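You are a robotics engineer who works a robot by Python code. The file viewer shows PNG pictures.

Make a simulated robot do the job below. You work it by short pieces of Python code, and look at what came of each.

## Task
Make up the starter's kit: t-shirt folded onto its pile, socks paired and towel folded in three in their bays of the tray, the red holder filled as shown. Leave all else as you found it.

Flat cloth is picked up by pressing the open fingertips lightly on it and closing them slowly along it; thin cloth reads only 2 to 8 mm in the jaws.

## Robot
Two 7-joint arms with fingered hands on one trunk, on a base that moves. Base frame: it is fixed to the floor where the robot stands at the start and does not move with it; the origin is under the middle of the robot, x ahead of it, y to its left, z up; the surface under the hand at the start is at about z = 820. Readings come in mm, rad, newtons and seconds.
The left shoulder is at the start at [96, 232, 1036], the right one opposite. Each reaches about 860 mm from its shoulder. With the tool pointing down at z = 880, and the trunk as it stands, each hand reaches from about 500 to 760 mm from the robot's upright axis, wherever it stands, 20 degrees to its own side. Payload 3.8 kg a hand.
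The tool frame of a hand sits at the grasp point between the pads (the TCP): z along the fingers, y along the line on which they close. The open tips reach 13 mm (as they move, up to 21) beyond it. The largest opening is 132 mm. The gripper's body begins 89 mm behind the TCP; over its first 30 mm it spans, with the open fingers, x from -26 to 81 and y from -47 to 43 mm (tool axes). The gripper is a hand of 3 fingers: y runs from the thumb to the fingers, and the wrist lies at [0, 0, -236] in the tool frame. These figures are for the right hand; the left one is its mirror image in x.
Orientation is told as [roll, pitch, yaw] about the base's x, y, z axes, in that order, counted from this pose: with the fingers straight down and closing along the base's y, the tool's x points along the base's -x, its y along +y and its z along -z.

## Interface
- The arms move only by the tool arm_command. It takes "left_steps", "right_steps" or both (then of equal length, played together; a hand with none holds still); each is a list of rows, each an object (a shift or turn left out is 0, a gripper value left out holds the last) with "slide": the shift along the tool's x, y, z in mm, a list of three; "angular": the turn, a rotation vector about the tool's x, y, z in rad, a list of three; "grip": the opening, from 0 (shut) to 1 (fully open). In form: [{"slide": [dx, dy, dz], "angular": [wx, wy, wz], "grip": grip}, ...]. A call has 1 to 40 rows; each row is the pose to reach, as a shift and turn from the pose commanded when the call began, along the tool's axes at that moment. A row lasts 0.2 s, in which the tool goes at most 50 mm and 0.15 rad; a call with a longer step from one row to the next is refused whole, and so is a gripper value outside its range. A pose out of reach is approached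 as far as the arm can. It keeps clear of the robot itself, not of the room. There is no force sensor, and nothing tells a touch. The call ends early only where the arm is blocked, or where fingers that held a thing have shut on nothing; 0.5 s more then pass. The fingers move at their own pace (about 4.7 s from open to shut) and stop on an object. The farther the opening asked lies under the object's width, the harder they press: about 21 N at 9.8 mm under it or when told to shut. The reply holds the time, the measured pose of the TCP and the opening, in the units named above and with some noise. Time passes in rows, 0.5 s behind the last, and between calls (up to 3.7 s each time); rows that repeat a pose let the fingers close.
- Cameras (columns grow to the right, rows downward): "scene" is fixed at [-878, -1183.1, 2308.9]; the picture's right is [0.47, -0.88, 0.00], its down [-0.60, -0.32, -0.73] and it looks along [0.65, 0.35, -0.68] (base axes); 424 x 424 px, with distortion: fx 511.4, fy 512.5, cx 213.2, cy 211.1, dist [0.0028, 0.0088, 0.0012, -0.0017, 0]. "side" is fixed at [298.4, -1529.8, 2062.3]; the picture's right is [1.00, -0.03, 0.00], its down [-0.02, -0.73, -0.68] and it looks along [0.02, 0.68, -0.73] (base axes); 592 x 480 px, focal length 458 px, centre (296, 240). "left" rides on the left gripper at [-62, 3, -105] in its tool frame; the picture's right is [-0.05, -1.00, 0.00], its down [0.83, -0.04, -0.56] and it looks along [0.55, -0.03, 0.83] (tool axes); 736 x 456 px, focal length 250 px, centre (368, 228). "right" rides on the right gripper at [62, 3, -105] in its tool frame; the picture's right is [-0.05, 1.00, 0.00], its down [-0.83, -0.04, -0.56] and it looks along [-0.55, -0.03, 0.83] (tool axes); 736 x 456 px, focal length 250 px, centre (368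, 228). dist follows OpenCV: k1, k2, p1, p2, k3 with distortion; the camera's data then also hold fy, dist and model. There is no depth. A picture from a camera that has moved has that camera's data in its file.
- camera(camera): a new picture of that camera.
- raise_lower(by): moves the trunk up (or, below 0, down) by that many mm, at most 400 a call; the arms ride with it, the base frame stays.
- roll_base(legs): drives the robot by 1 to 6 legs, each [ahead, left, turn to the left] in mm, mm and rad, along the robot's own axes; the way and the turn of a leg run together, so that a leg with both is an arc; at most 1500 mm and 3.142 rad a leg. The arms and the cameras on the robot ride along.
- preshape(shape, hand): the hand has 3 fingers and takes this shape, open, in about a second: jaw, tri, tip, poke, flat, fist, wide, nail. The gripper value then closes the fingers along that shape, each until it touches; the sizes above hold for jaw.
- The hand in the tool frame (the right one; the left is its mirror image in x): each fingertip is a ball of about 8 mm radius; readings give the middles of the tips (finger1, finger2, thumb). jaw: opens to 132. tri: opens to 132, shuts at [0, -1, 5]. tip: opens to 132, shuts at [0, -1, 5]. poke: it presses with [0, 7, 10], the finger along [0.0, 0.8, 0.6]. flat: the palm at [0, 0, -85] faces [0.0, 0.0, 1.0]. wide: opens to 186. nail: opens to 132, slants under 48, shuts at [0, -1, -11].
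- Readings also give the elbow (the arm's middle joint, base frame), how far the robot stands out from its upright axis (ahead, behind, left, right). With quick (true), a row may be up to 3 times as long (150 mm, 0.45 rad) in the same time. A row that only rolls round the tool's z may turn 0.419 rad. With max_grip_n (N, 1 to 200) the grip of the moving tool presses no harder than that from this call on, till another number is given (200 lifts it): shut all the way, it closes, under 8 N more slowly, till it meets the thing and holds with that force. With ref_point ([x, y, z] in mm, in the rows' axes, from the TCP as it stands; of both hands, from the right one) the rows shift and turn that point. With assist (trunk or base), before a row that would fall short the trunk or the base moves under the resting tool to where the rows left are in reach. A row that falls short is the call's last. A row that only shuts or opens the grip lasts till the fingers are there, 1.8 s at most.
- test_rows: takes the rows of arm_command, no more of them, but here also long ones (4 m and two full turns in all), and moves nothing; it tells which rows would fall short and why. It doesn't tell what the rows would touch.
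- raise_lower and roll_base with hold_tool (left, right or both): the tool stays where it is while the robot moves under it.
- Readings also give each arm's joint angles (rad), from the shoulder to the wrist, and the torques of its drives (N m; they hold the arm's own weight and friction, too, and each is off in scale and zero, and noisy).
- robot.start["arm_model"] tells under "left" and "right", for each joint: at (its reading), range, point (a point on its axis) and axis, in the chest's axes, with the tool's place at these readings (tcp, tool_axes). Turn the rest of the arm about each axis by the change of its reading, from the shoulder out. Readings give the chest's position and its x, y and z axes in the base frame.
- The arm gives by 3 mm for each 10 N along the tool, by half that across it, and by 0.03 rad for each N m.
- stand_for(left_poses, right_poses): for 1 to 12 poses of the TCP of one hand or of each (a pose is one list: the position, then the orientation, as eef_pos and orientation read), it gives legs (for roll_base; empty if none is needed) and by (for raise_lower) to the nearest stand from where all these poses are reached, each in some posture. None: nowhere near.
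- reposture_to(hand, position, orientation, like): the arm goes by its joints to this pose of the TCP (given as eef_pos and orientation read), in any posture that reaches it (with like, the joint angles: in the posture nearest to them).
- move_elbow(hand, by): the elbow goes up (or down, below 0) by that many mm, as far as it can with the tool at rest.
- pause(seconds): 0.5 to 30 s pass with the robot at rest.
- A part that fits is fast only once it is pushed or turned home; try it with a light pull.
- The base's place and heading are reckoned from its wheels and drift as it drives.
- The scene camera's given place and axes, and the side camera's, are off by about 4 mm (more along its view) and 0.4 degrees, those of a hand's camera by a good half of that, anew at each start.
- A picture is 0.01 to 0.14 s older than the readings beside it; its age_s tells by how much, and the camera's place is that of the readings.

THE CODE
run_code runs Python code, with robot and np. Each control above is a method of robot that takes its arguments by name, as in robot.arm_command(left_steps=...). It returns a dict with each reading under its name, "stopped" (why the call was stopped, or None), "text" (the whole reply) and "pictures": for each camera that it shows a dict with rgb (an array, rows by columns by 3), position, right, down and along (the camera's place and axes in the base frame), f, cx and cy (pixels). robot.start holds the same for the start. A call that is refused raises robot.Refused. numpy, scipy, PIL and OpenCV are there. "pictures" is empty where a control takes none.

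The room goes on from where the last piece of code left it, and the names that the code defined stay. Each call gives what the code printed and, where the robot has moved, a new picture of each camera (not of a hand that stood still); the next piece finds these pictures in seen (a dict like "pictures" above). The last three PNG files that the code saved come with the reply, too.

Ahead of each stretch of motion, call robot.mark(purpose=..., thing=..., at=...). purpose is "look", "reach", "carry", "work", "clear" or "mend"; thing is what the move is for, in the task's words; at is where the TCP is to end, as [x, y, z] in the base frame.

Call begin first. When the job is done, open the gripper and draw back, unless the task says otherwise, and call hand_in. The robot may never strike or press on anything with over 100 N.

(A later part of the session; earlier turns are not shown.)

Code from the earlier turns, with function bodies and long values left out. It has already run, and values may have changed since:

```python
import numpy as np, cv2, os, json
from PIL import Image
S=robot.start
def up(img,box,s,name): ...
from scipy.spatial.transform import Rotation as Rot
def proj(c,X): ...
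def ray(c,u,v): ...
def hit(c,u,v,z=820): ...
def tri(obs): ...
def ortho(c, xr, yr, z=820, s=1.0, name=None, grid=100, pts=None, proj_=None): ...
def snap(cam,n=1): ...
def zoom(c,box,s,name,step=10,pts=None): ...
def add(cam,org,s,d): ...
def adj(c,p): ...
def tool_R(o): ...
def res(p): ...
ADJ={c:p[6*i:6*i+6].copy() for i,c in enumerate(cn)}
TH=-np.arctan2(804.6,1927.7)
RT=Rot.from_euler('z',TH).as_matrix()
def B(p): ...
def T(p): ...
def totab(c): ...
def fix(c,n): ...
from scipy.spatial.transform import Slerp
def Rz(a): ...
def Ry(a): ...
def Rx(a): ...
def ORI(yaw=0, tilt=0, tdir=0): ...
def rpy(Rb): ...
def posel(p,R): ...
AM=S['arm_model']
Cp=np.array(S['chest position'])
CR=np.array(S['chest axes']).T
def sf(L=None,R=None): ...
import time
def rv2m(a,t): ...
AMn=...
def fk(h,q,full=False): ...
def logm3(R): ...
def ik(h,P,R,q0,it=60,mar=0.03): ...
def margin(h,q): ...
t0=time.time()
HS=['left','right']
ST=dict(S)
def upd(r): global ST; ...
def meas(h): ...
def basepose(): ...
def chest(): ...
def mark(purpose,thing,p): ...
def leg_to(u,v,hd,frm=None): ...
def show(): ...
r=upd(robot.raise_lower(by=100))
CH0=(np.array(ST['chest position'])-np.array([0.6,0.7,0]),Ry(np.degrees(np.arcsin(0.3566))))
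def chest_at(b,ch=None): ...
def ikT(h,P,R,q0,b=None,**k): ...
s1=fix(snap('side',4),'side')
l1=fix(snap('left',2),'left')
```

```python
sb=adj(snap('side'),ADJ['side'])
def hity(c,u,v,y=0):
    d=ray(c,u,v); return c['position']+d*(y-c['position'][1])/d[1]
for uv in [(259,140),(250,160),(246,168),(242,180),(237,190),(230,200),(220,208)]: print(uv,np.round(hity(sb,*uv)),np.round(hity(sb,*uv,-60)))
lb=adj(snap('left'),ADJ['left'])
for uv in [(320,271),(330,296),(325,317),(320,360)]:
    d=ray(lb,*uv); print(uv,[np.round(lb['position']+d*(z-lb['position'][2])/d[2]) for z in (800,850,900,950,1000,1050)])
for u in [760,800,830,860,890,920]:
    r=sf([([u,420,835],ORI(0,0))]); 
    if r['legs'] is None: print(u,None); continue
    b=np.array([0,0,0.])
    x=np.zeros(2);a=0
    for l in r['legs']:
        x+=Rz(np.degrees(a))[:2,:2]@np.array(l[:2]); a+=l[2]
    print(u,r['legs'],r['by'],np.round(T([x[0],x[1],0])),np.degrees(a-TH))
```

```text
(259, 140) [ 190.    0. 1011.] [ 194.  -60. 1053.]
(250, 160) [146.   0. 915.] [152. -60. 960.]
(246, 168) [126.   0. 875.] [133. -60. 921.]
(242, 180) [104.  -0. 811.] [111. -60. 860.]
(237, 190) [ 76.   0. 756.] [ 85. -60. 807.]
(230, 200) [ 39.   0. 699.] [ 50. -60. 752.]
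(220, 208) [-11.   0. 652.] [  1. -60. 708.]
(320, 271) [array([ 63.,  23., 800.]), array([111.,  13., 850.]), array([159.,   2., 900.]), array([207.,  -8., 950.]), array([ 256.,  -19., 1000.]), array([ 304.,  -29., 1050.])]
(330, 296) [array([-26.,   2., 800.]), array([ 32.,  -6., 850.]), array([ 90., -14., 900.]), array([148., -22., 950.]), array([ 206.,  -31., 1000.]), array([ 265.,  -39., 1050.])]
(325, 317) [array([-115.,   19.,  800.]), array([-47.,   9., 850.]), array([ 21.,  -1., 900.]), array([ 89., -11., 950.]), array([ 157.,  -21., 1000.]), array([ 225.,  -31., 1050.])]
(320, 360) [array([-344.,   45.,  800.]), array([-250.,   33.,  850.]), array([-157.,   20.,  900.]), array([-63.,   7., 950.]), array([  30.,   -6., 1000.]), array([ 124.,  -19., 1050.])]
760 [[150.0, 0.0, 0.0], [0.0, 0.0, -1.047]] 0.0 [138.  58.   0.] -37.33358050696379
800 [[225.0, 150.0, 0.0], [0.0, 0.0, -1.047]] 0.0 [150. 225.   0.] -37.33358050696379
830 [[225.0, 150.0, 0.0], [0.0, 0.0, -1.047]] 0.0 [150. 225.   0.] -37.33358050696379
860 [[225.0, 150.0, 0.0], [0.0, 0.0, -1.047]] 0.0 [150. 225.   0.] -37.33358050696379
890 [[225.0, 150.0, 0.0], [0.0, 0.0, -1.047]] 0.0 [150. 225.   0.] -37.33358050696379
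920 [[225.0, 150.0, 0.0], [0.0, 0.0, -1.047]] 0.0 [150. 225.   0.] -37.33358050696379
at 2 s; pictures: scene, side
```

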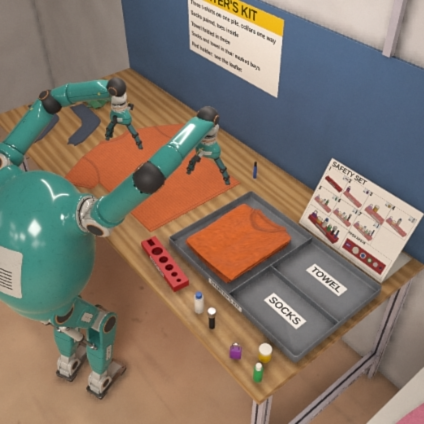

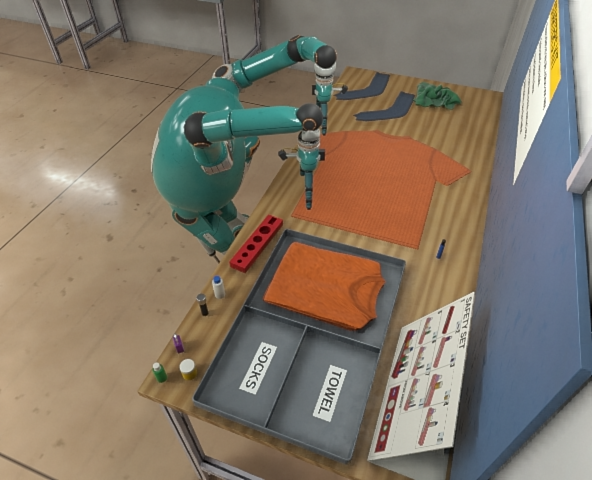

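```python
CMD={};GRIP={'left':1.0,'right':1.0}
def sync(hs=HS):
    for h in hs: CMD[h]=meas(h)
def roll(*targets,**kw):
    b=basepose(); legs=[]
    for t in targets: legs.append(leg_to(*t,frm=b)); b=t
    b0=basepose()
    r=upd(robot.roll_base(legs=legs,**kw)); b1=basepose()
    hold=kw.get('hold_tool')
    for h in HS:
        if h in CMD and hold not in(h,'both'):
            p,R=CMD[h]; Q=Rz(b1[2]-b0[2]); CMD[h]=(np.array([b1[0],b1[1],0])+Q@(p-np.array([b0[0],b0[1],0])),Q@R)
    return r
def torows(h,seq):
    p0,R0=CMD[h]; rows=[]
    for p,R,g in seq:
        d={'slide':[float(x) for x in R0.T@(np.asarray(p,float)-p0)],'angular':[float(x) for x in Rot.from_matrix(R0.T@R).as_rotvec()]}
        if g is not None: d['grip']=float(np.clip(g,0,1))
        rows.append(d)
    return rows
def path(h,wps,n=None,v=40,w=0.12,smooth=True,start=None,ease=True):
    # wps: list of (p,R,g); returns dense sequence sampled by rows
    p0,R0=CMD[h] if start is None else start[:2]
    g0=GRIP[h] if start is None or len(start)<3 else start[2]
    P=[np.array(p0,float)];Rs=[R0];G=[g0]
    for wp in wps:
        P.append(np.array(wp[0],float)); Rs.append(Rs[-1] if len(wp)<2 or wp[1] is None else wp[1]); G.append(G[-1] if len(wp)<3 or wp[2] is None else wp[2])
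    P=np.array(P); RR=Rot.from_matrix(np.array(Rs))
    c=[max(np.linalg.norm(P[i+1]-P[i])/v,(RR[i].inv()*RR[i+1]).magnitude()/w,abs(G[i+1]-G[i])*132/5.6,1e-3) for i in range(len(P)-1)]
    s=np.r_[0,np.cumsum(c)]
    need=int(np.ceil(s[-1]*(1.12 if ease else 1)+(1 if ease else 0)-1e-6))
    if n=='?': return need
    n=max(need,1) if n is None else n
    t=np.arange(1,n+1)/n
    if ease and n>3:
        k=np.arange(n)+0.5; vv=np.minimum(1,np.minimum(k+0.5,n-k+0.3)/2.2); t=np.cumsum(vv)/vv.sum()
    t=np.clip(t*s[-1],0,s[-1])
    if smooth and len(P)>2:
        from scipy.interpolate import PchipInterpolator
        Q=PchipInterpolator(s,P)(t)
    else: Q=np.array([np.interp(t,s,P[:,i]) for i in range(3)]).T
    RQ=Slerp(s,RR)(t).as_matrix(); GQ=np.interp(t,s,G)
    return [(Q[i],RQ[i],GQ[i]) for i in range(n)]
def both(L,R,**k):
    n=max(path('left',L,'?',**k),path('right',R,'?',**k))
    return path('left',L,n,**k),path('right',R,n,**k)
def play(L=None,R=None,test=False,**kw):
    seqs={'left':L,'right':R}; n=max(len(x) for x in seqs.values() if x)
    for h in HS:
        if seqs[h] and len(seqs[h])<n: seqs[h]=list(seqs[h])+[seqs[h][-1]]*(n-len(seqs[h]))
    if test:
        idx=np.unique(np.round(np.linspace(0,n-1,min(n,40))).astype(int))
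        a={h+'_steps':torows(h,[seqs[h][i] for i in idx]) for h in HS if seqs[h]}
        r=robot.test_rows(**a); print('TEST',n,'rows:',r['text']); return r
    for i0 in range(0,n,40):
        a={h+'_steps':torows(h,seqs[h][i0:i0+40]) for h in HS if seqs[h]}
        r=upd(robot.arm_command(**a,**kw))
        for h in HS:
            if seqs[h]:
                p,Rr,g=seqs[h][i0:i0+40][-1]; CMD[h]=(np.array(p,float),Rr)
                if g is not None: GRIP[h]=g
        if r['stopped']: print('STOPPED',r['stopped']); print(r['text']); break
    return r
def err():
    for h in HS:
        p,R=meas(h); print(' ',h,'pos',np.round(p,1),'err',np.round(p-CMD[h][0],1),'rot',np.round(logm3(R@CMD[h][1].T),3),'w',ST[h+'_width'],'tau',ST[h+'_joint torques'][:6])
mark('reach','t-shirt',[290,385,900])
r=roll((-225,165,0)); sync(); show(); print(r['text'])
```

```text
t 4.4 base [-2.289e+02  1.653e+02  1.000e-01] stopped None
  left [ 202.3   93.2 1144.5] z [ 0.  0. -1.] y [0.01 1.   0.  ] w 131.8 q [ 2.36  0.5  -1.16  1.3  -1.18  1.86 -0.17]
  right [ 127.6 -325.5 1182.1] z [-0. -0. -1.] y [-0.  1. -0.] w 131.8 q [ 0.62  2.47 -0.25  1.5  -0.72  1.7   1.51]
clock: 4.4
left_eef_pos: [222.6, 8.1, 1144.5]
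left_orientation: [0.0, 0.0, -0.402]
left_width: 131.8
left_shape: jaw
left_fingertips: [[-12.3, 73.4, 5.3], [11.8, 74.2, 5.3], [0.1, -74.5, 3.6]]
left_joint angles: [2.358, 0.504, -1.159, 1.295, -1.182, 1.861, -0.169]
left_joint torques: [15.24, 6.04, 4.7, -1.17, -0.01, 0.03, -0.1]
left_elbow: [260.1, 289.9, 1285.0]
right_eef_pos: [-7.6, -349.5, 1182.1]
right_orientation: [-0.002, 0.005, -0.393]
right_width: 131.8
right_shape: jaw
right_fingertips: [[11.7, 73.9, 4.9], [-12.0, 74.1, 4.1], [0.0, -74.6, 3.6]]
right_joint angles: [0.62, 2.466, -0.248, 1.496, -0.724, 1.702, 1.506]
right_joint torques: [1.32, 7.66, 6.14, -3.76, -0.1, 0.05, 0.2]
right_elbow: [-260.8, -202.1, 1358.8]
trunk travel left (down, up): [-420.0, 62.0]
robot x, y, heading: [-147.6, 240.7, -0.394]
stands out: [520.0, 280.0, 300.0, 580.0]
chest position: [-122.8, 232.0, 1122.8]
chest axes: [[0.8624, -0.3591, -0.3568], [0.3846, 0.9231, 0.0005], [0.3292, -0.1376, 0.9342]]
at 4 s; pictures: scene, right, left, side
```

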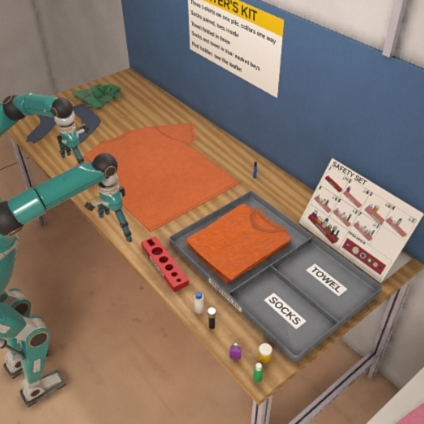

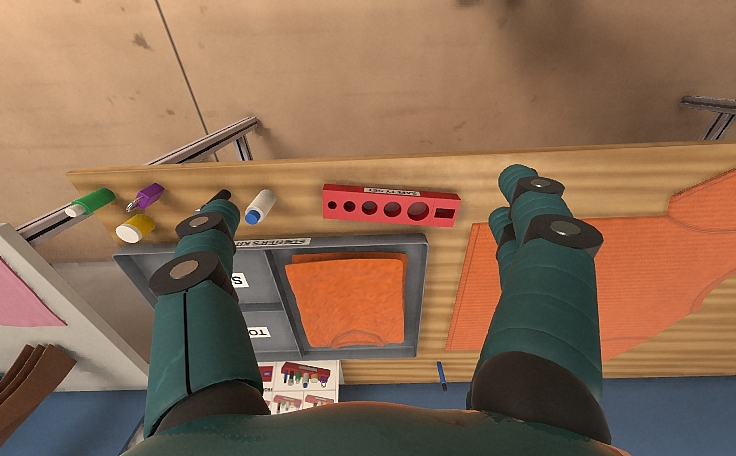

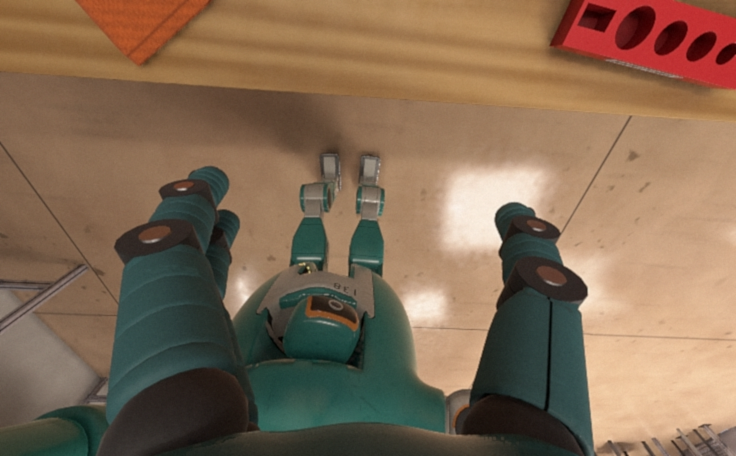

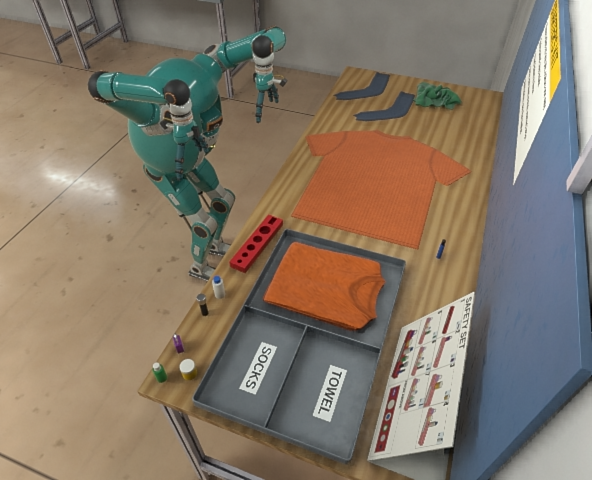

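```python
G50=50/132
pL=np.array([293.8,390,895.]);pR=np.array([398.5,-62,895.])
L,R=both([(pL+[-10,-15,60],ORI(30),None),(pL,ORI(32),G50)],[(pR+[-25,0,70],ORI(0),None),(pR,ORI(0),G50)])
L=[(p,r,max(G50,1-(i+1)*5.6/132)) for i,(p,r,g) in enumerate(path('left',[(pL+[-10,-15,60],ORI(30)),(pL,ORI(32))],n=15))]
R=[(p,r,max(G50,1-(i+1)*5.6/132)) for i,(p,r,g) in enumerate(path('right',[(pR+[-25,0,70],ORI(0)),(pR,ORI(0))],n=15))]
TL=L+[([307,369,836],ORI(32),None),([127,369,860],ORI(32),None),([200,369,950],ORI(20),None),([305,369,990],ORI(0),None),([410,369,950],ORI(-20,8),None),([483,369,845],ORI(-32,15),None)]
TR=R+[([398,-37,836],ORI(0),None),([219,-37,850],ORI(0),None),([255,-37,890],ORI(0),None),([305,-37,910],ORI(0),None),([355,-37,890],ORI(0),None),([391,-37,845],ORI(0),None)]
play(TL,TR,test=True)
```

```text
TEST 21 rows: right hand would fall short: row 8, 9, 10, 11, 12, 13, 14, 15, 16, 17, 18, 19, 20, 21 (row 8: joint 2 at its end (1 is at the shoulder); short by 11.0 mm and 0.0 rad; another posture of the arm reaches the last pose; with assist the robot looks for a place from which the rows are in reach)
left fingertips at the last pose, as now bent (base frame): [[654.0, 188.0, 853.0], [641.0, 207.0, 848.0], [528.0, 110.0, 831.0]]
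right fingertips at the last pose, as now bent (base frame): [[363.0, -112.0, 840.0], [386.0, -121.0, 840.0], [317.0, -254.0, 841.0]]
at 4 s; pictures: scene, side
```

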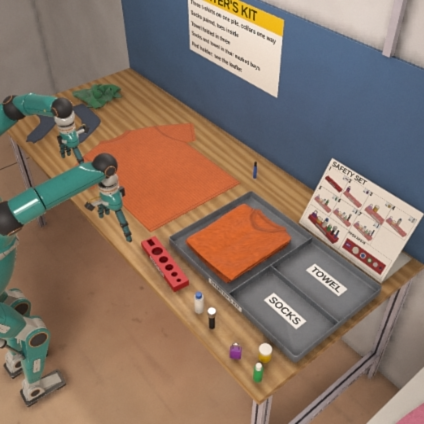

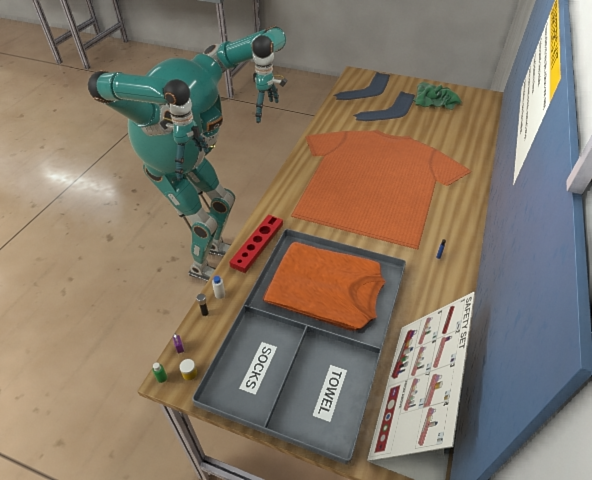

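```python
def manifold(h,P,R,b=None,n=60,seed=0):
    rg=AMn[h]['rg']; rs=np.random.RandomState(seed); out=[]
    cp,cr=chest() if b is None else chest_at(b)
    for i in range(n):
        q0=rg[:,0]+(rg[:,1]-rg[:,0])*rs.uniform(0.05,0.95,7)
        q,e=ikT(h,P,R,q0,b=b,it=40)
        if e<1.5:
            _,_,pts,_=fk(h,q,True); out.append((q,cp+cr@pts[3],margin(h,q).min()))
    out.sort(key=lambda x:(np.sign(x[0][5]),x[0][0])); return out
for q,e,m in manifold('right',[398,-62,900],ORI(0)): print(np.round(q,2),np.round(e),round(m,2))
fold=[([398,-37,836],ORI(0),None),([219,-37,850],ORI(0),None),([305,-37,910],ORI(0),None),([391,-37,845],ORI(0),None)]
for wps in [[([160,-250,960],ORI(0)),([330,-90,930],ORI(0)),(pR,ORI(0))],[([130,-200,950],ORI(0)),([300,-70,930],ORI(0)),(pR,ORI(0))]]:
    play(None,path('right',wps)+fold,test=True)
```

```text
[ 1.56  0.8  -0.77  1.13  1.24 -1.81 -1.01] [ 137. -195. 1076.] 0.2
[ 1.57  0.8  -0.78  1.13  1.24 -1.8  -1.  ] [ 137. -195. 1077.] 0.21
[ 1.57  0.8  -0.78  1.13  1.25 -1.8  -1.  ] [ 137. -196. 1078.] 0.21
[ 1.57  0.81 -0.79  1.13  1.25 -1.8  -1.  ] [ 137. -196. 1079.] 0.21
[ 1.57  0.81 -0.8   1.13  1.26 -1.79 -1.  ] [ 137. -196. 1080.] 0.22
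[ 1.59  0.82 -0.83  1.13  1.29 -1.77 -0.99] [ 137. -198. 1084.] 0.23
[ 1.7   0.89 -1.1   1.13  1.49 -1.64 -0.97] [ 136. -206. 1117.] 0.36
[ 1.7   0.89 -1.1   1.13  1.49 -1.64 -0.97] [ 136. -206. 1118.] 0.37
[ 1.76 -0.12  1.22  1.13 -1.06 -1.9  -2.07] [ 134.   51. 1053.] 0.11
[ 1.79 -0.13  1.29  1.13 -1.12 -1.87 -2.08] [ 134.   56. 1061.] 0.14
[ 1.82 -0.14  1.36  1.13 -1.17 -1.84 -2.1 ] [ 134.   61. 1069.] 0.17
[ 2.02  0.93 -1.75  1.14  1.93 -1.34 -1.01] [ 136. -193. 1194.] 0.67
[ 2.11  0.91 -1.93  1.13  2.06 -1.26 -1.05] [ 135. -183. 1213.] 0.63
[ 2.19 -0.08  2.11  1.13 -1.75 -1.45 -2.14] [ 133.   74. 1167.] 0.32
[ 2.19 -0.08  2.11  1.13 -1.75 -1.45 -2.14] [ 133.   74. 1167.] 0.32
[ 1.57  0.81 -0.8   1.13 -1.88  1.79  2.14] [ 137. -196. 1079.] 0.21
[ 1.59  0.83 -0.84  1.13 -1.84  1.77  2.15] [ 137. -198. 1085.] 0.24
[ 1.76 -0.12  1.23  1.13  2.08  1.9   1.07] [ 134.   52. 1054.] 0.11
[ 1.86 -0.14  1.42  1.14  1.92  1.8   1.03] [ 133.   65. 1077.] 0.2
[ 1.86 -0.14  1.44  1.14  1.91  1.8   1.03] [ 133.   65. 1079.] 0.21
[ 1.87 -0.14  1.45  1.14  1.89  1.79  1.02] [ 133.   66. 1081.] 0.22
[ 1.87 -0.14  1.45  1.14  1.89  1.79  1.02] [ 133.   66. 1081.] 0.22
[ 1.95 -0.15  1.6   1.14  1.78  1.71  1.  ] [ 133.   72. 1100.] 0.26
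[ 1.95 -0.15  1.61  1.14  1.77  1.71  1.  ] [ 133.   73. 1101.] 0.26
[ 1.97 -0.15  1.64  1.14  1.75  1.69  1.  ] [ 133.   74. 1105.] 0.26
[ 2.03  0.93 -1.77  1.14 -1.2   1.33  2.13] [ 136. -193. 1196.] 0.68
[ 2.15 -0.1   2.03  1.13  1.45  1.49  0.99] [ 133.   75. 1157.] 0.31
[ 2.17  0.89 -2.06  1.13 -0.98  1.21  2.06] [ 135. -174. 1226.] 0.51
[ 2.17  0.89 -2.06  1.13 -0.97  1.21  2.06] [ 135. -173. 1227.] 0.5
[ 2.2  -0.07  2.13  1.13  1.38  1.44  1.  ] [ 133.   73. 1170.] 0.33
[ 2.21 -0.06  2.15  1.13  1.35  1.42  1.  ] [ 133.   72. 1174.] 0.34
[ 2.21 -0.06  2.15  1.13  1.35  1.42  1.  ] [ 133.   72. 1174.] 0.34
[2.35 0.08 2.53 1.12 1.01 1.22 1.09] [ 134.   47. 1224.] 0.03
TEST 21 rows: every row is in reach
right fingertips at the last pose, as now bent (base frame): [[363.0, -112.0, 840.0], [386.0, -121.0, 840.0], [317.0, -254.0, 841.0]]
TEST 22 rows: every row is in reach
right fingertips at the last pose, as now bent (base frame): [[363.0, -112.0, 840.0], [386.0, -121.0, 840.0], [317.0, -254.0, 841.0]]
at 4 s; pictures: scene, side
```

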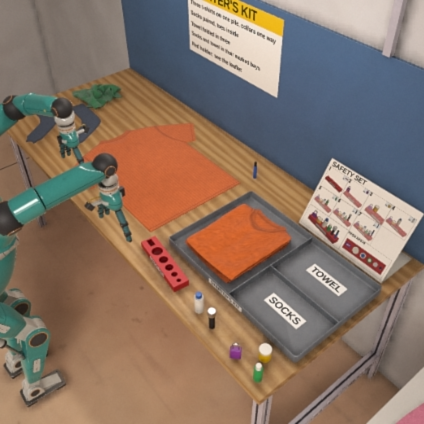

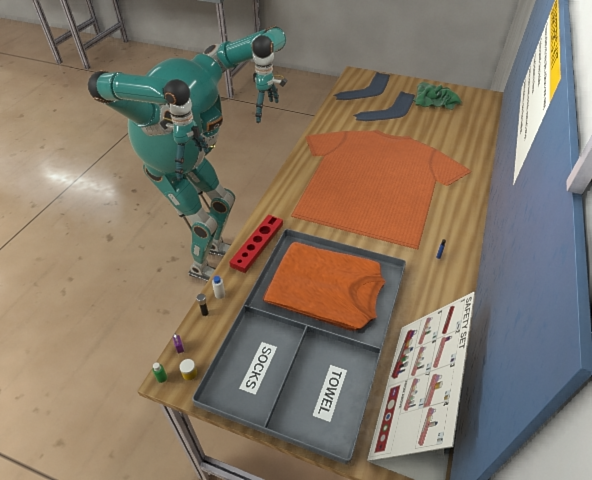

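```python
def ramp(seq,g0,g1,rate=5.6):
    return [(p,r,g0+np.sign(g1-g0)*min(abs(g1-g0),(i+1)*rate/132)) for i,(p,r,g) in enumerate(seq)]
R=ramp(path('right',[([190,-235,985],ORI(0)),([335,-95,935],ORI(0)),(pR,ORI(0))],n=16),1,G50)
L=ramp(path('left',[(pL+[-10,-15,60],ORI(30)),(pL,ORI(32))],n=16),1,G50)
r=play(L+TL[-6:],R+TR[-6:],test=True)
if 'every row' in r['text']:
    mark('reach','t-shirt',pL)
    r=play(L,R); show(); err(); print(ST['left_fingertips'],ST['right_fingertips'])
```

```text
TEST 22 rows: right hand would fall short: row 13, 14, 15, 16, 17, 18, 19, 20, 21, 22 (row 13: joint 1, 2 at its end (1 is at the shoulder); short by 37.0 mm and 0.0 rad; another posture of the arm reaches the last pose; with assist the robot looks for a place from which the rows are in reach)
left fingertips at the last pose, as now bent (base frame): [[654.0, 188.0, 853.0], [641.0, 207.0, 848.0], [528.0, 110.0, 831.0]]
right fingertips at the last pose, as now bent (base frame): [[363.0, -112.0, 840.0], [386.0, -121.0, 840.0], [317.0, -254.0, 841.0]]
at 4 s; pictures: scene, side
```

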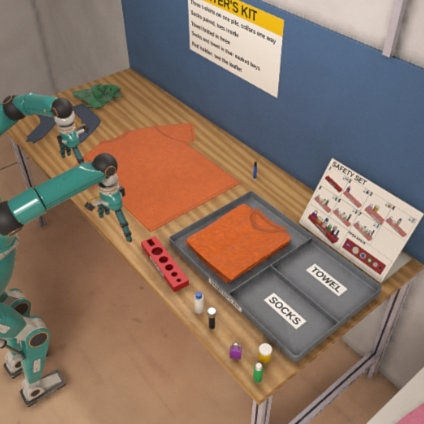

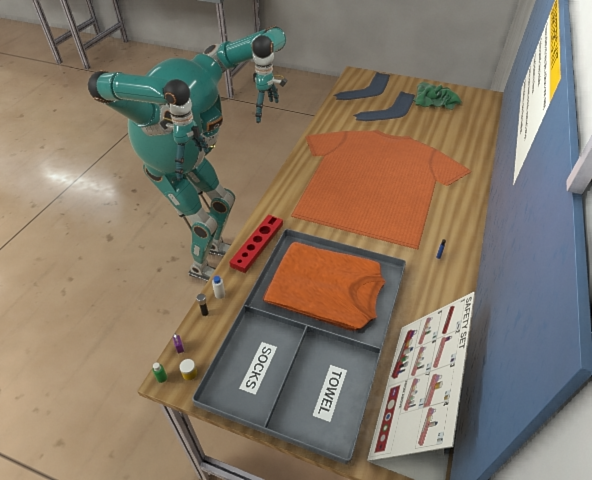

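```python
R=ramp(path('right',[([135,-200,955],ORI(0)),([300,-72,930],ORI(0)),(pR,ORI(0))],n=17),1,G50)
L=ramp(path('left',[(pL+[-10,-15,60],ORI(30)),(pL,ORI(32))],n=17),1,G50)
r=play(L+TL[-6:],R+TR[-6:],test=True)
if 'every row' in r['text']:
    mark('reach','t-shirt',pL)
    r=play(L,R); show(); err(); print(ST['left_fingertips'],ST['right_fingertips'])
```

```text
TEST 23 rows: right hand would fall short: row 13, 14, 15, 16, 17, 18, 19, 20, 21, 22, 23 (row 13: joint 1, 2 at its end (1 is at the shoulder); short by 6.0 mm and 0.0 rad; another posture of the arm reaches the last pose; with assist the robot looks for a place from which the rows are in reach)
left fingertips at the last pose, as now bent (base frame): [[654.0, 188.0, 853.0], [641.0, 207.0, 848.0], [528.0, 110.0, 831.0]]
right fingertips at the last pose, as now bent (base frame): [[363.0, -112.0, 840.0], [386.0, -121.0, 840.0], [317.0, -254.0, 841.0]]
at 4 s; pictures: scene, side
```

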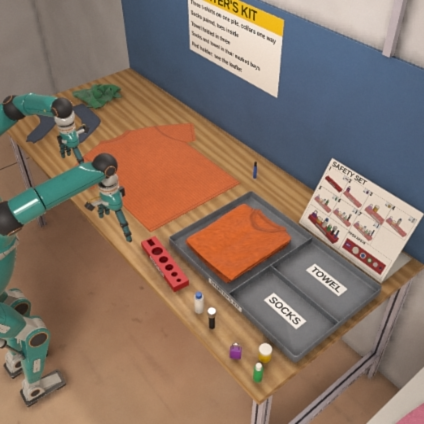

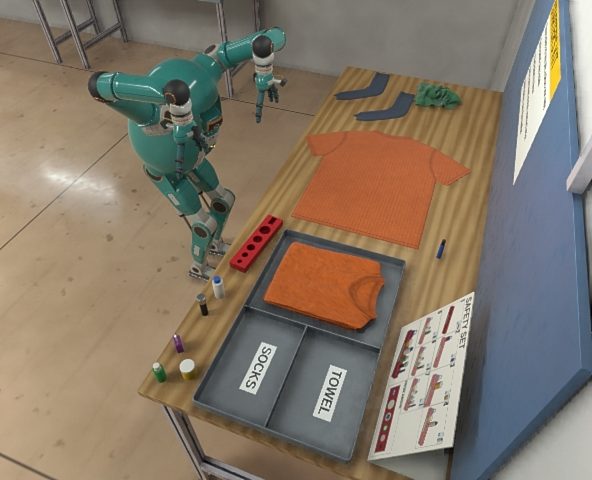

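```python
def repost(h,p,R,like=None):
    x=posel(p,R); kw={} if like is None else {'like':[float(a) for a in like]}
    r=upd(robot.reposture_to(hand=h,position=x[:3],orientation=x[3:],**kw)); CMD[h]=(np.array(p,float),R); return r
mark('reach','t-shirt',pR)
q,e=ikT('right',[380,-70,985],ORI(0),[2.03,0.93,-1.77,1.14,-1.2,1.33,2.13]); print(q,e)
r=repost('right',[380,-70,985],ORI(0),q); err()
R=ramp(path('right',[(pR,ORI(0))],n=15),1,G50)
L=ramp(path('left',[(pL+[-10,-15,60],ORI(30)),(pL,ORI(32))],n=15),1,G50)
r=play(L+TL[-6:],R+TR[-6:],test=True)
if 'every row' in r['text']:
    mark('reach','t-shirt',pL)
    r=play(L,R); show(); err(); print(ST['left_fingertips'],ST['right_fingertips'])
```

```text
[ 2.15446767  1.02831236 -1.72542034  1.21110418 -1.17384413  1.4795765
  2.14820589] 0.02524775937317244
  left pos [ 201.3   94.  1144.9] err [-1.   0.8  0.4] rot [-0.002  0.    -0.   ] w 131.8 tau [16.08, 5.45, 4.71, -1.23, 0.07, 0.0]
  right pos [379.6 -69.3 984.9] err [-0.4  0.7 -0.1] rot [ 0.002 -0.    -0.003] w 131.8 tau [11.9, 2.57, 7.78, -1.78, -0.15, 0.01]
TEST 21 rows: every row is in reach
left fingertips at the last pose, as now bent (base frame): [[654.0, 188.0, 853.0], [641.0, 207.0, 848.0], [528.0, 110.0, 831.0]]
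right fingertips at the last pose, as now bent (base frame): [[364.0, -112.0, 840.0], [386.0, -121.0, 840.0], [318.0, -254.0, 841.0]]
t 11.5 base [-2.294e+02  1.655e+02  1.000e-01] stopped None
  left [293.2 390.7 895. ] z [-0. -0. -1.] y [-0.53  0.85  0.  ] w 49.3 q [ 1.86  1.19 -1.48  1.71 -1.43  1.4  -0.1 ]
  right [398.4 -61.9 894.6] z [-0.  0. -1.] y [0. 1. 0.] w 48.2 q [ 1.99  0.93 -1.72  1.12 -1.23  1.35  2.13]
  left pos [293.2 390.7 895. ] err [-0.6  0.7 -0. ] rot [-0.001  0.002 -0.002] w 49.3 tau [15.16, 5.55, 5.67, -0.1, -0.13, -0.1]
  right pos [398.4 -61.9 894.6] err [-0.1  0.1 -0.4] rot [ 0.002  0.002 -0.001] w 48.2 tau [12.15, 2.8, 7.37, -2.03, -0.12, -0.11]
[[-11.5, 34.1, 5.5], [11.7, 33.6, 4.7], [0.3, -33.0, 4.5]] [[12.5, 31.4, 5.2], [-12.5, 30.5, 4.4], [0.1, -31.7, 3.3]]
at 12 s; pictures: scene, right, left, side
```

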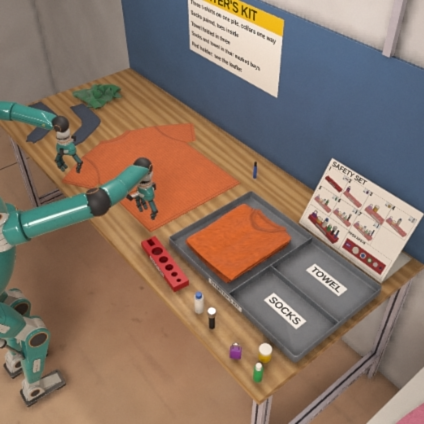

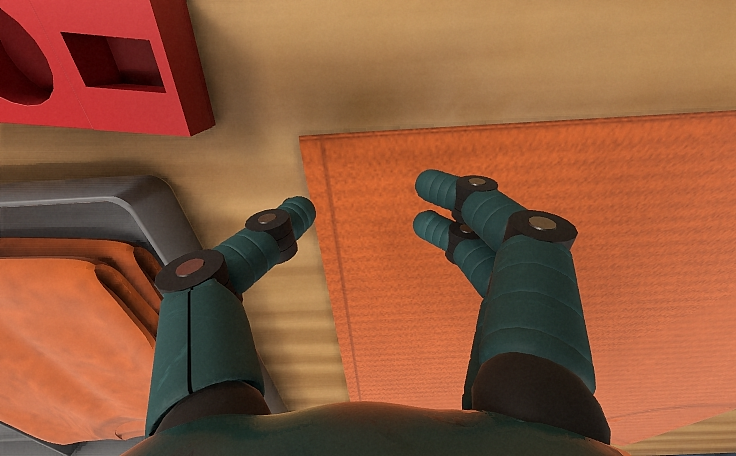

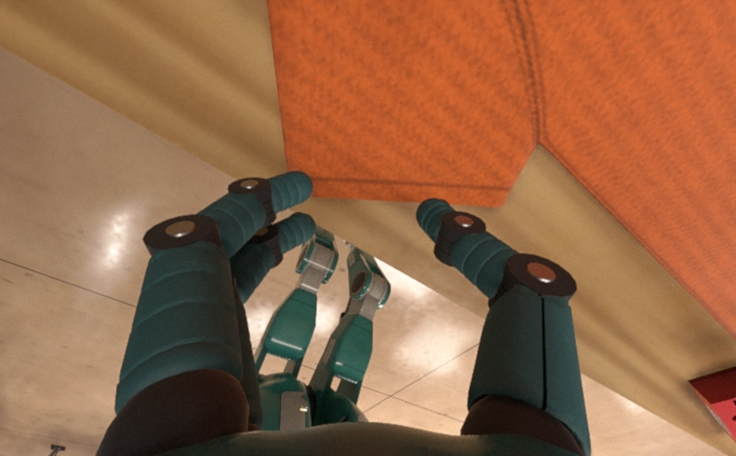

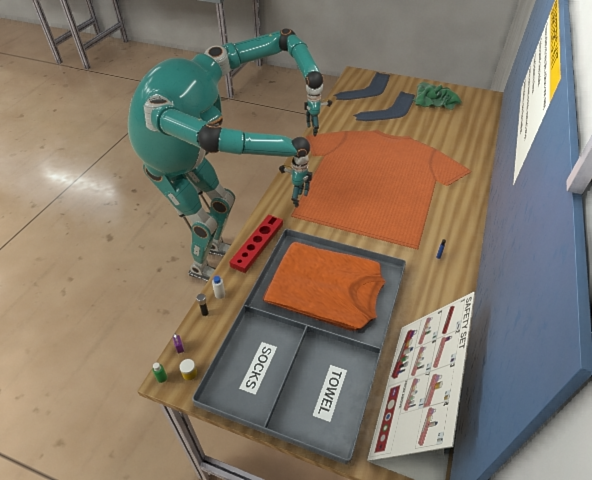

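```python
def hc(h,n=1): return totab(snap(h,n))
def tips(h):
    p,R=meas(h); return np.array([p+R@np.array(t) for t in ST[h+'_fingertips']])
cl=hc('left',2);cr=hc('right',2)
zoom(cr,(150,0,560,300),3,'a.png',20,pts=list(tips('right')))
zoom(cl,(200,50,610,300),3,'b.png',20,pts=list(tips('left')))
print(tips('left'),tips('right'))
print('hemN',hit(cr,299.5,136,824))
print('apN',hit(cl,538,143,824),'slNl',hit(cl,502,207,824))
a=ortho(cl,(200,450),(230,520),z=824,s=2.5,grid=50,pts=list(tips('left')))
b=ortho(cr,(300,550),(-200,90),z=824,s=2.5,grid=50,pts=list(tips('right')))
Image.fromarray(np.hstack([a,b])).save('c.png')
```

```text
[[284.98317351 425.71986669 889.47701102]
 [265.54815942 413.04335939 890.32340938]
 [310.40286751 362.51036262 890.500609  ]] [[385.90041106 -30.50647831 889.48782062]
 [410.90141759 -31.42292481 890.23601745]
 [398.26645431 -93.61750745 891.23681337]]
hemN [ 375.4138119  -105.74707618  824.        ]
apN [371.12061077 303.42614595 824.        ] slNl [324.45273689 282.93530921 824.        ]
at 12 s; pictures: a.png, b.png, c.png
```

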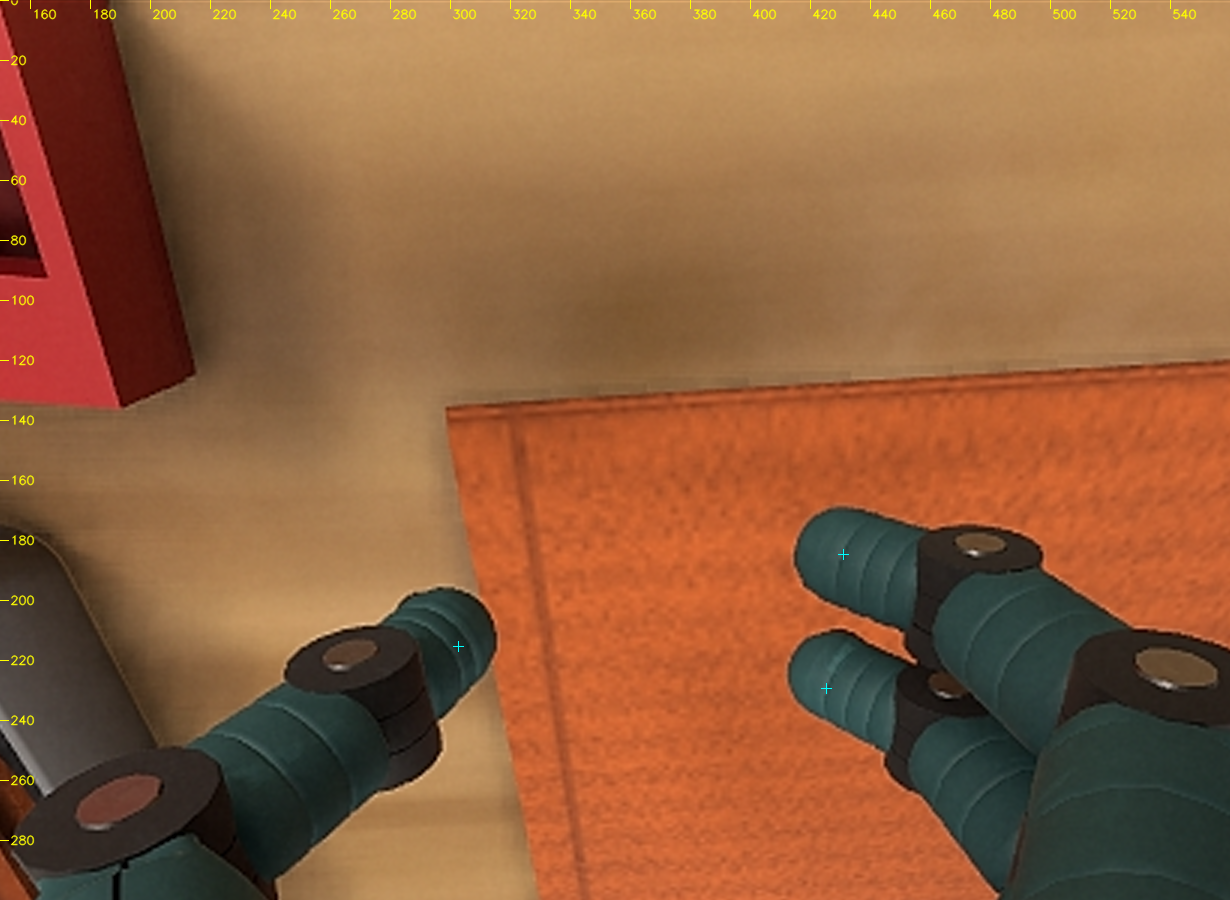

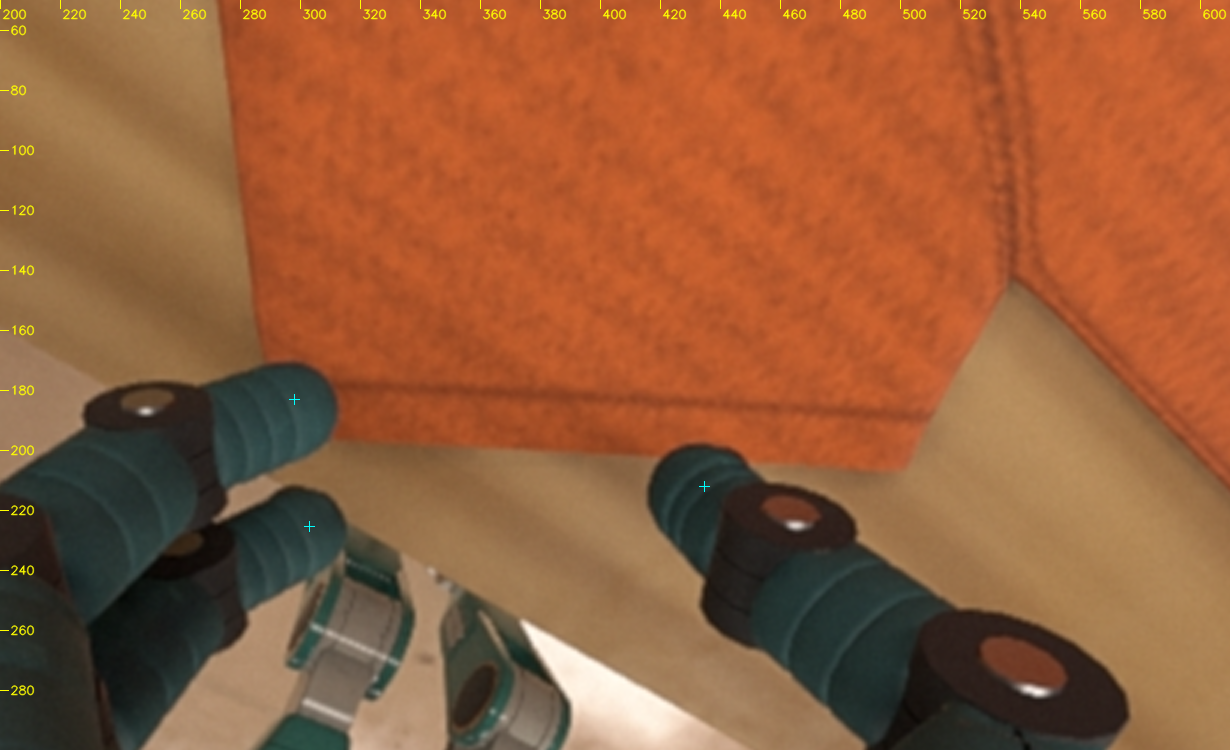

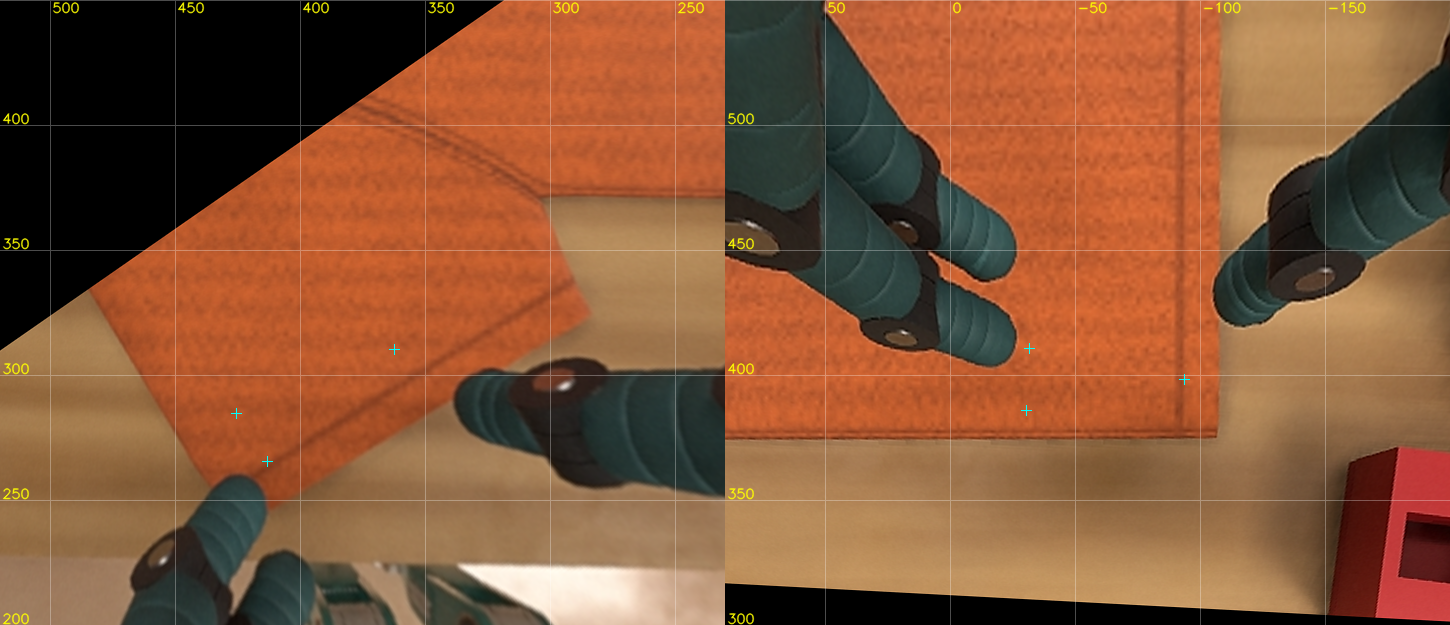

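```python
mark('reach','t-shirt',[291,387,835])
pL=np.array([291,387,843.]);pR=np.array([397.5,-62,843.])
L,R=both([(pL,ORI(32))],[(pR,ORI(0))],v=25)
play(L,R); err()
LOG=[]
for z in [840,838,836]:
    pL[2]=z;pR[2]=z
    play([(pL.copy(),ORI(32),G50)],[(pR.copy(),ORI(0),G50)]); print(z,ST['clock']); err(); print('   ',ST['left_fingertips'],ST['right_fingertips'])
```

```text
left pos [290.4 387.4 842.9] err [-0.6  0.4 -0.1] rot [-0.001  0.002 -0.002] w 50.0 tau [14.91, 5.32, 5.36, 0.18, -0.06, -0.17]
  right pos [397.5 -61.8 843.2] err [-0.   0.2  0.2] rot [ 0.002 -0.    -0.001] w 49.3 tau [12.52, 3.2, 6.62, -1.72, -0.16, -0.1]
840 13.4
  left pos [290.2 387.1 840.1] err [-0.8  0.1  0.1] rot [-0.003  0.001 -0.002] w 50.0 tau [14.56, 5.74, 5.34, 0.05, -0.06, -0.07]
  right pos [397.6 -61.5 842.2] err [0.1 0.5 2.2] rot [ 0.     0.    -0.001] w 50.8 tau [10.79, 3.01, 6.22, -1.41, -0.12, -0.32]
    [[-11.2, 32.3, 4.6], [12.6, 33.1, 4.3], [-0.1, -33.5, 4.3]] [[11.6, 33.1, 5.9], [-11.9, 33.1, 5.6], [-1.3, -34.0, 4.1]]
838 14.2
  left pos [289.5 387.4 838.2] err [-1.5  0.4  0.2] rot [-0.003  0.001 -0.002] w 50.0 tau [14.23, 4.96, 5.2, 0.11, 0.05, -0.05]
  right pos [397.7 -61.2 842.3] err [0.2 0.8 4.3] rot [-0.002 -0.002 -0.001] w 49.7 tau [9.48, 2.44, 4.47, -0.92, -0.07, -0.59]
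    [[-11.2, 32.3, 4.6], [12.6, 33.1, 4.3], [-0.1, -33.5, 4.3]] [[11.6, 33.1, 5.9], [-11.9, 33.1, 5.6], [-1.3, -34.0, 4.1]]
836 14.7
  left pos [289.8 386.9 837.9] err [-1.2 -0.1  1.9] rot [-0.002 -0.001 -0.002] w 50.0 tau [12.22, 4.25, 4.14, -0.2, 0.04, -0.32]
  right pos [397.5 -61.4 842.2] err [0.  0.6 6.2] rot [-0.    -0.005 -0.001] w 50.0 tau [7.63, 1.53, 3.53, -1.07, -0.07, -0.36]
    [[-11.2, 32.3, 4.6], [12.6, 33.1, 4.3], [-0.1, -33.5, 4.3]] [[11.6, 33.1, 5.9], [-11.9, 33.1, 5.6], [-1.3, -34.0, 4.1]]
at 15 s; pictures: scene, right, left, side
```

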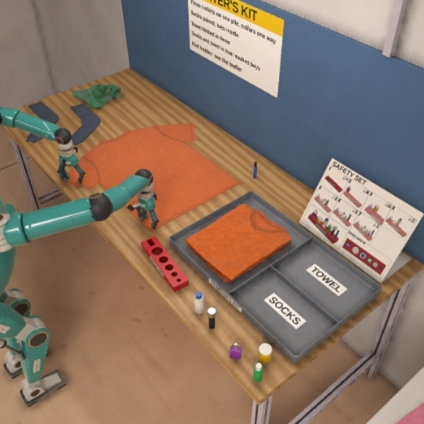

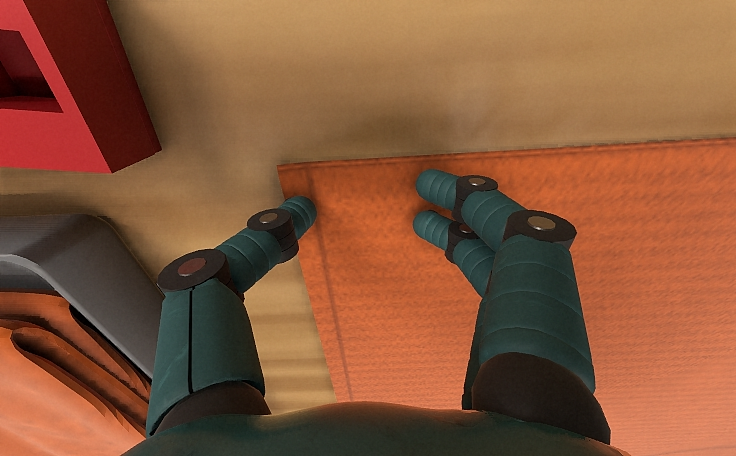

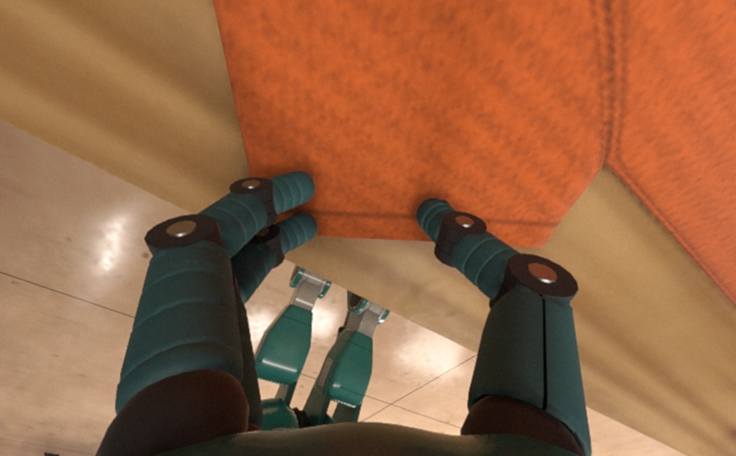

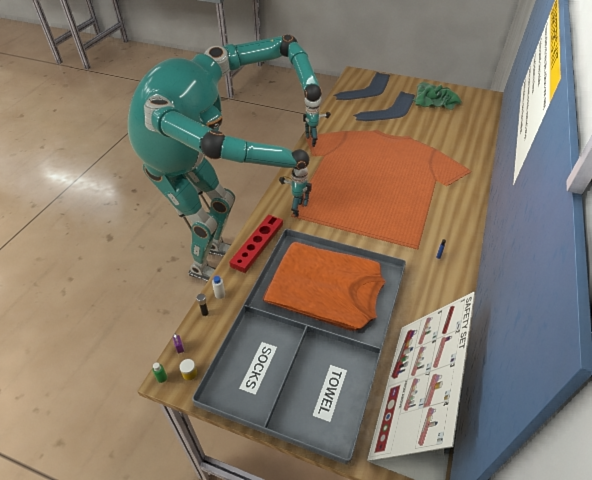

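```python
def closing(h,z,side,w0=None,w1=0,step=4.0,R=None,extra=3):
    # side=+1: fingers stay put, -1: thumb stays put, 0: both move
    p,R0=CMD[h]; R=R0 if R is None else R; p=p.copy(); p[2]=z
    w0=GRIP[h]*132 if w0 is None else w0
    n=int(np.ceil(abs(w0-w1)/step)); y=R[:,1].copy(); y[2]=0
    seq=[]
    for i in range(1,n+1):
        w=w0+(w1-w0)*i/n
        seq.append((p+side*y*(w0-max(w,4) if w1<w0 else max(w0,4)-max(w,4))/2,R,w/132))
    return seq+[seq[-1]]*extra
mark('reach','t-shirt',[303,367,836])
L=closing('left',835,-1);R=closing('right',839,1)
play(L,R); err(); print(ST['left_fingertips'],ST['right_fingertips'])
cl=hc('left');cr=hc('right')
Image.fromarray(np.hstack([zoom(cl,(200,80,540,320),2.2,None,0),zoom(cr,(200,80,540,320),2.2,None,0)])).save('a.png')
```

```text
left pos [302.7 367.9 836.1] err [-0.5  0.4  1.1] rot [-0.003  0.001 -0.002] w 5.0 tau [13.88, 5.04, 4.75, 0.26, 0.04, -0.23]
  right pos [396.8 -39.1 840.8] err [-0.7 -0.1  1.8] rot [ 0.002 -0.002 -0.001] w 4.0 tau [10.93, 2.38, 5.8, -1.09, 0.01, -0.13]
[[-12.6, 6.3, 4.8], [11.8, 7.8, 4.2], [0.3, -4.8, 0.4]] [[12.4, 1.6, 1.8], [-11.7, 8.4, 4.1], [0.3, -3.5, 0.5]]
at 19 s; pictures: scene, right, left, side, a.png
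```

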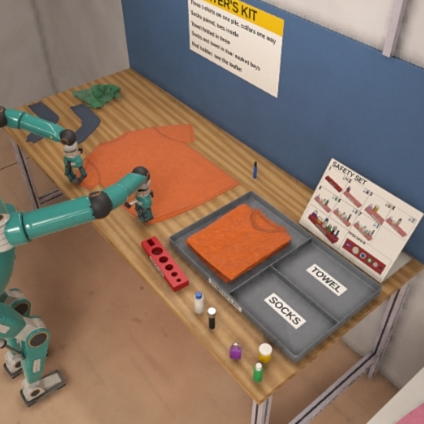

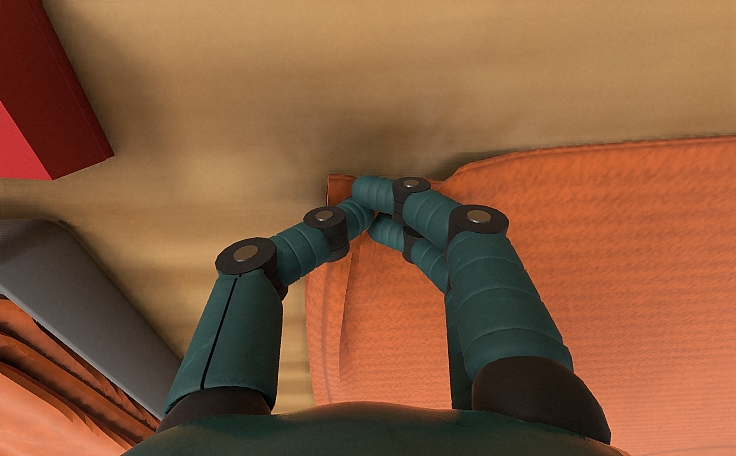

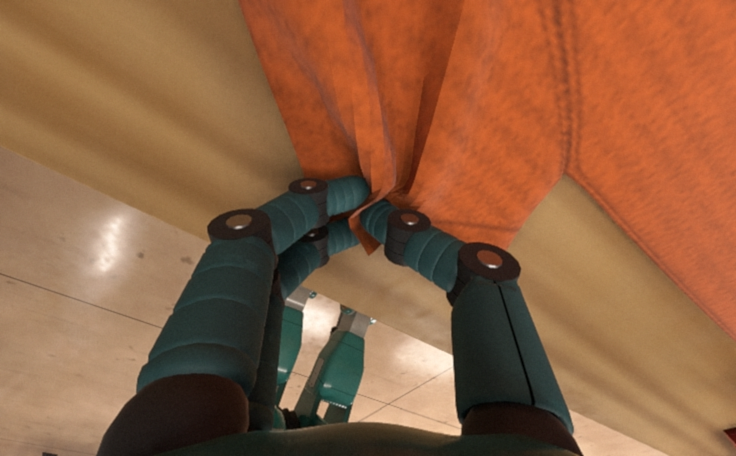

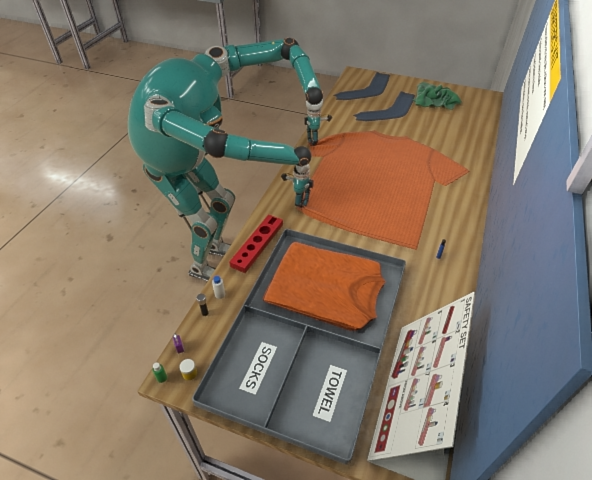

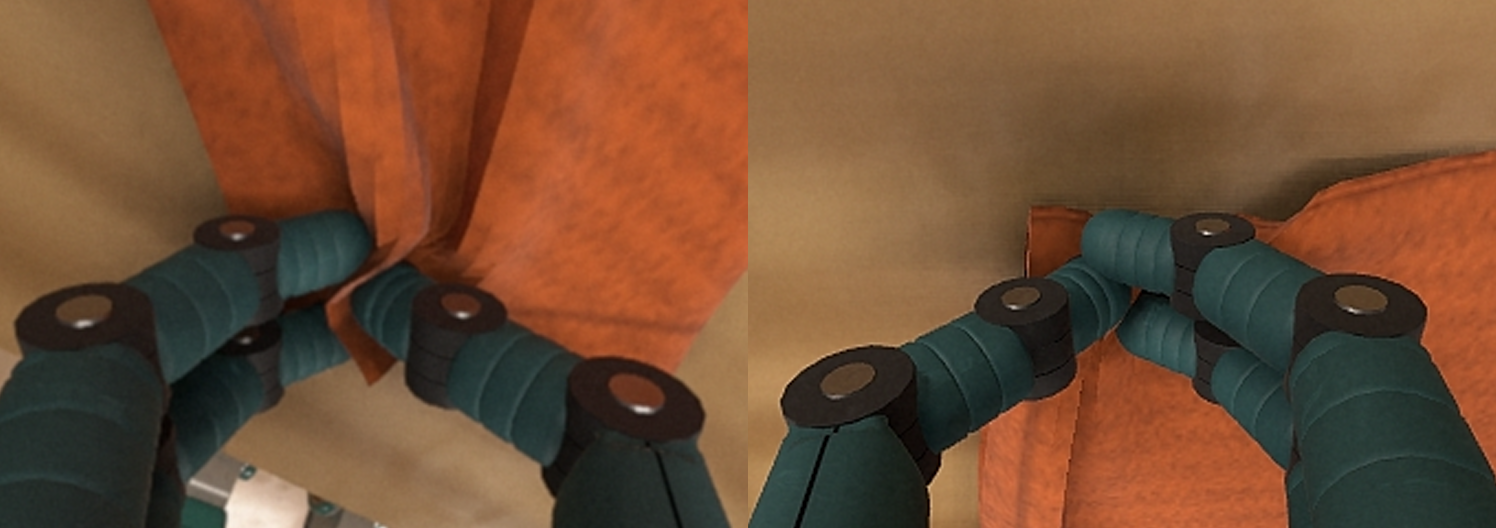

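```python
mark('work','t-shirt',[290,368,870])
L,R=both([(CMD['left'][0]+[-2,0,15],),(CMD['left'][0]+[-12,0,33],)],[(CMD['right'][0]+[-2,0,15],),(CMD['right'][0]+[-12,0,31],)],v=12)
play(L,R); err()
def hands(box=(200,80,540,320),s=2.2,name='a.png'):
    global cl,cr
    cl=hc('left');cr=hc('right')
    Image.fromarray(np.hstack([zoom(cl,box,s,None,0),zoom(cr,box,s,None,0)])).save(name)
hands()
```

```text
left pos [291.4 367.5 868.4] err [0.2 0.  0.4] rot [-0.003  0.001 -0.002] w 5.0 tau [15.13, 5.06, 5.46, -0.51, 0.07, -0.06]
  right pos [385.3 -38.4 870.6] err [-0.2  0.6  0.6] rot [ 0.002 -0.002 -0.001] w 3.6 tau [11.77, 2.62, 7.29, -1.84, -0.05, 0.03]
at 20 s; pictures: scene, right, left, side, a.png
```

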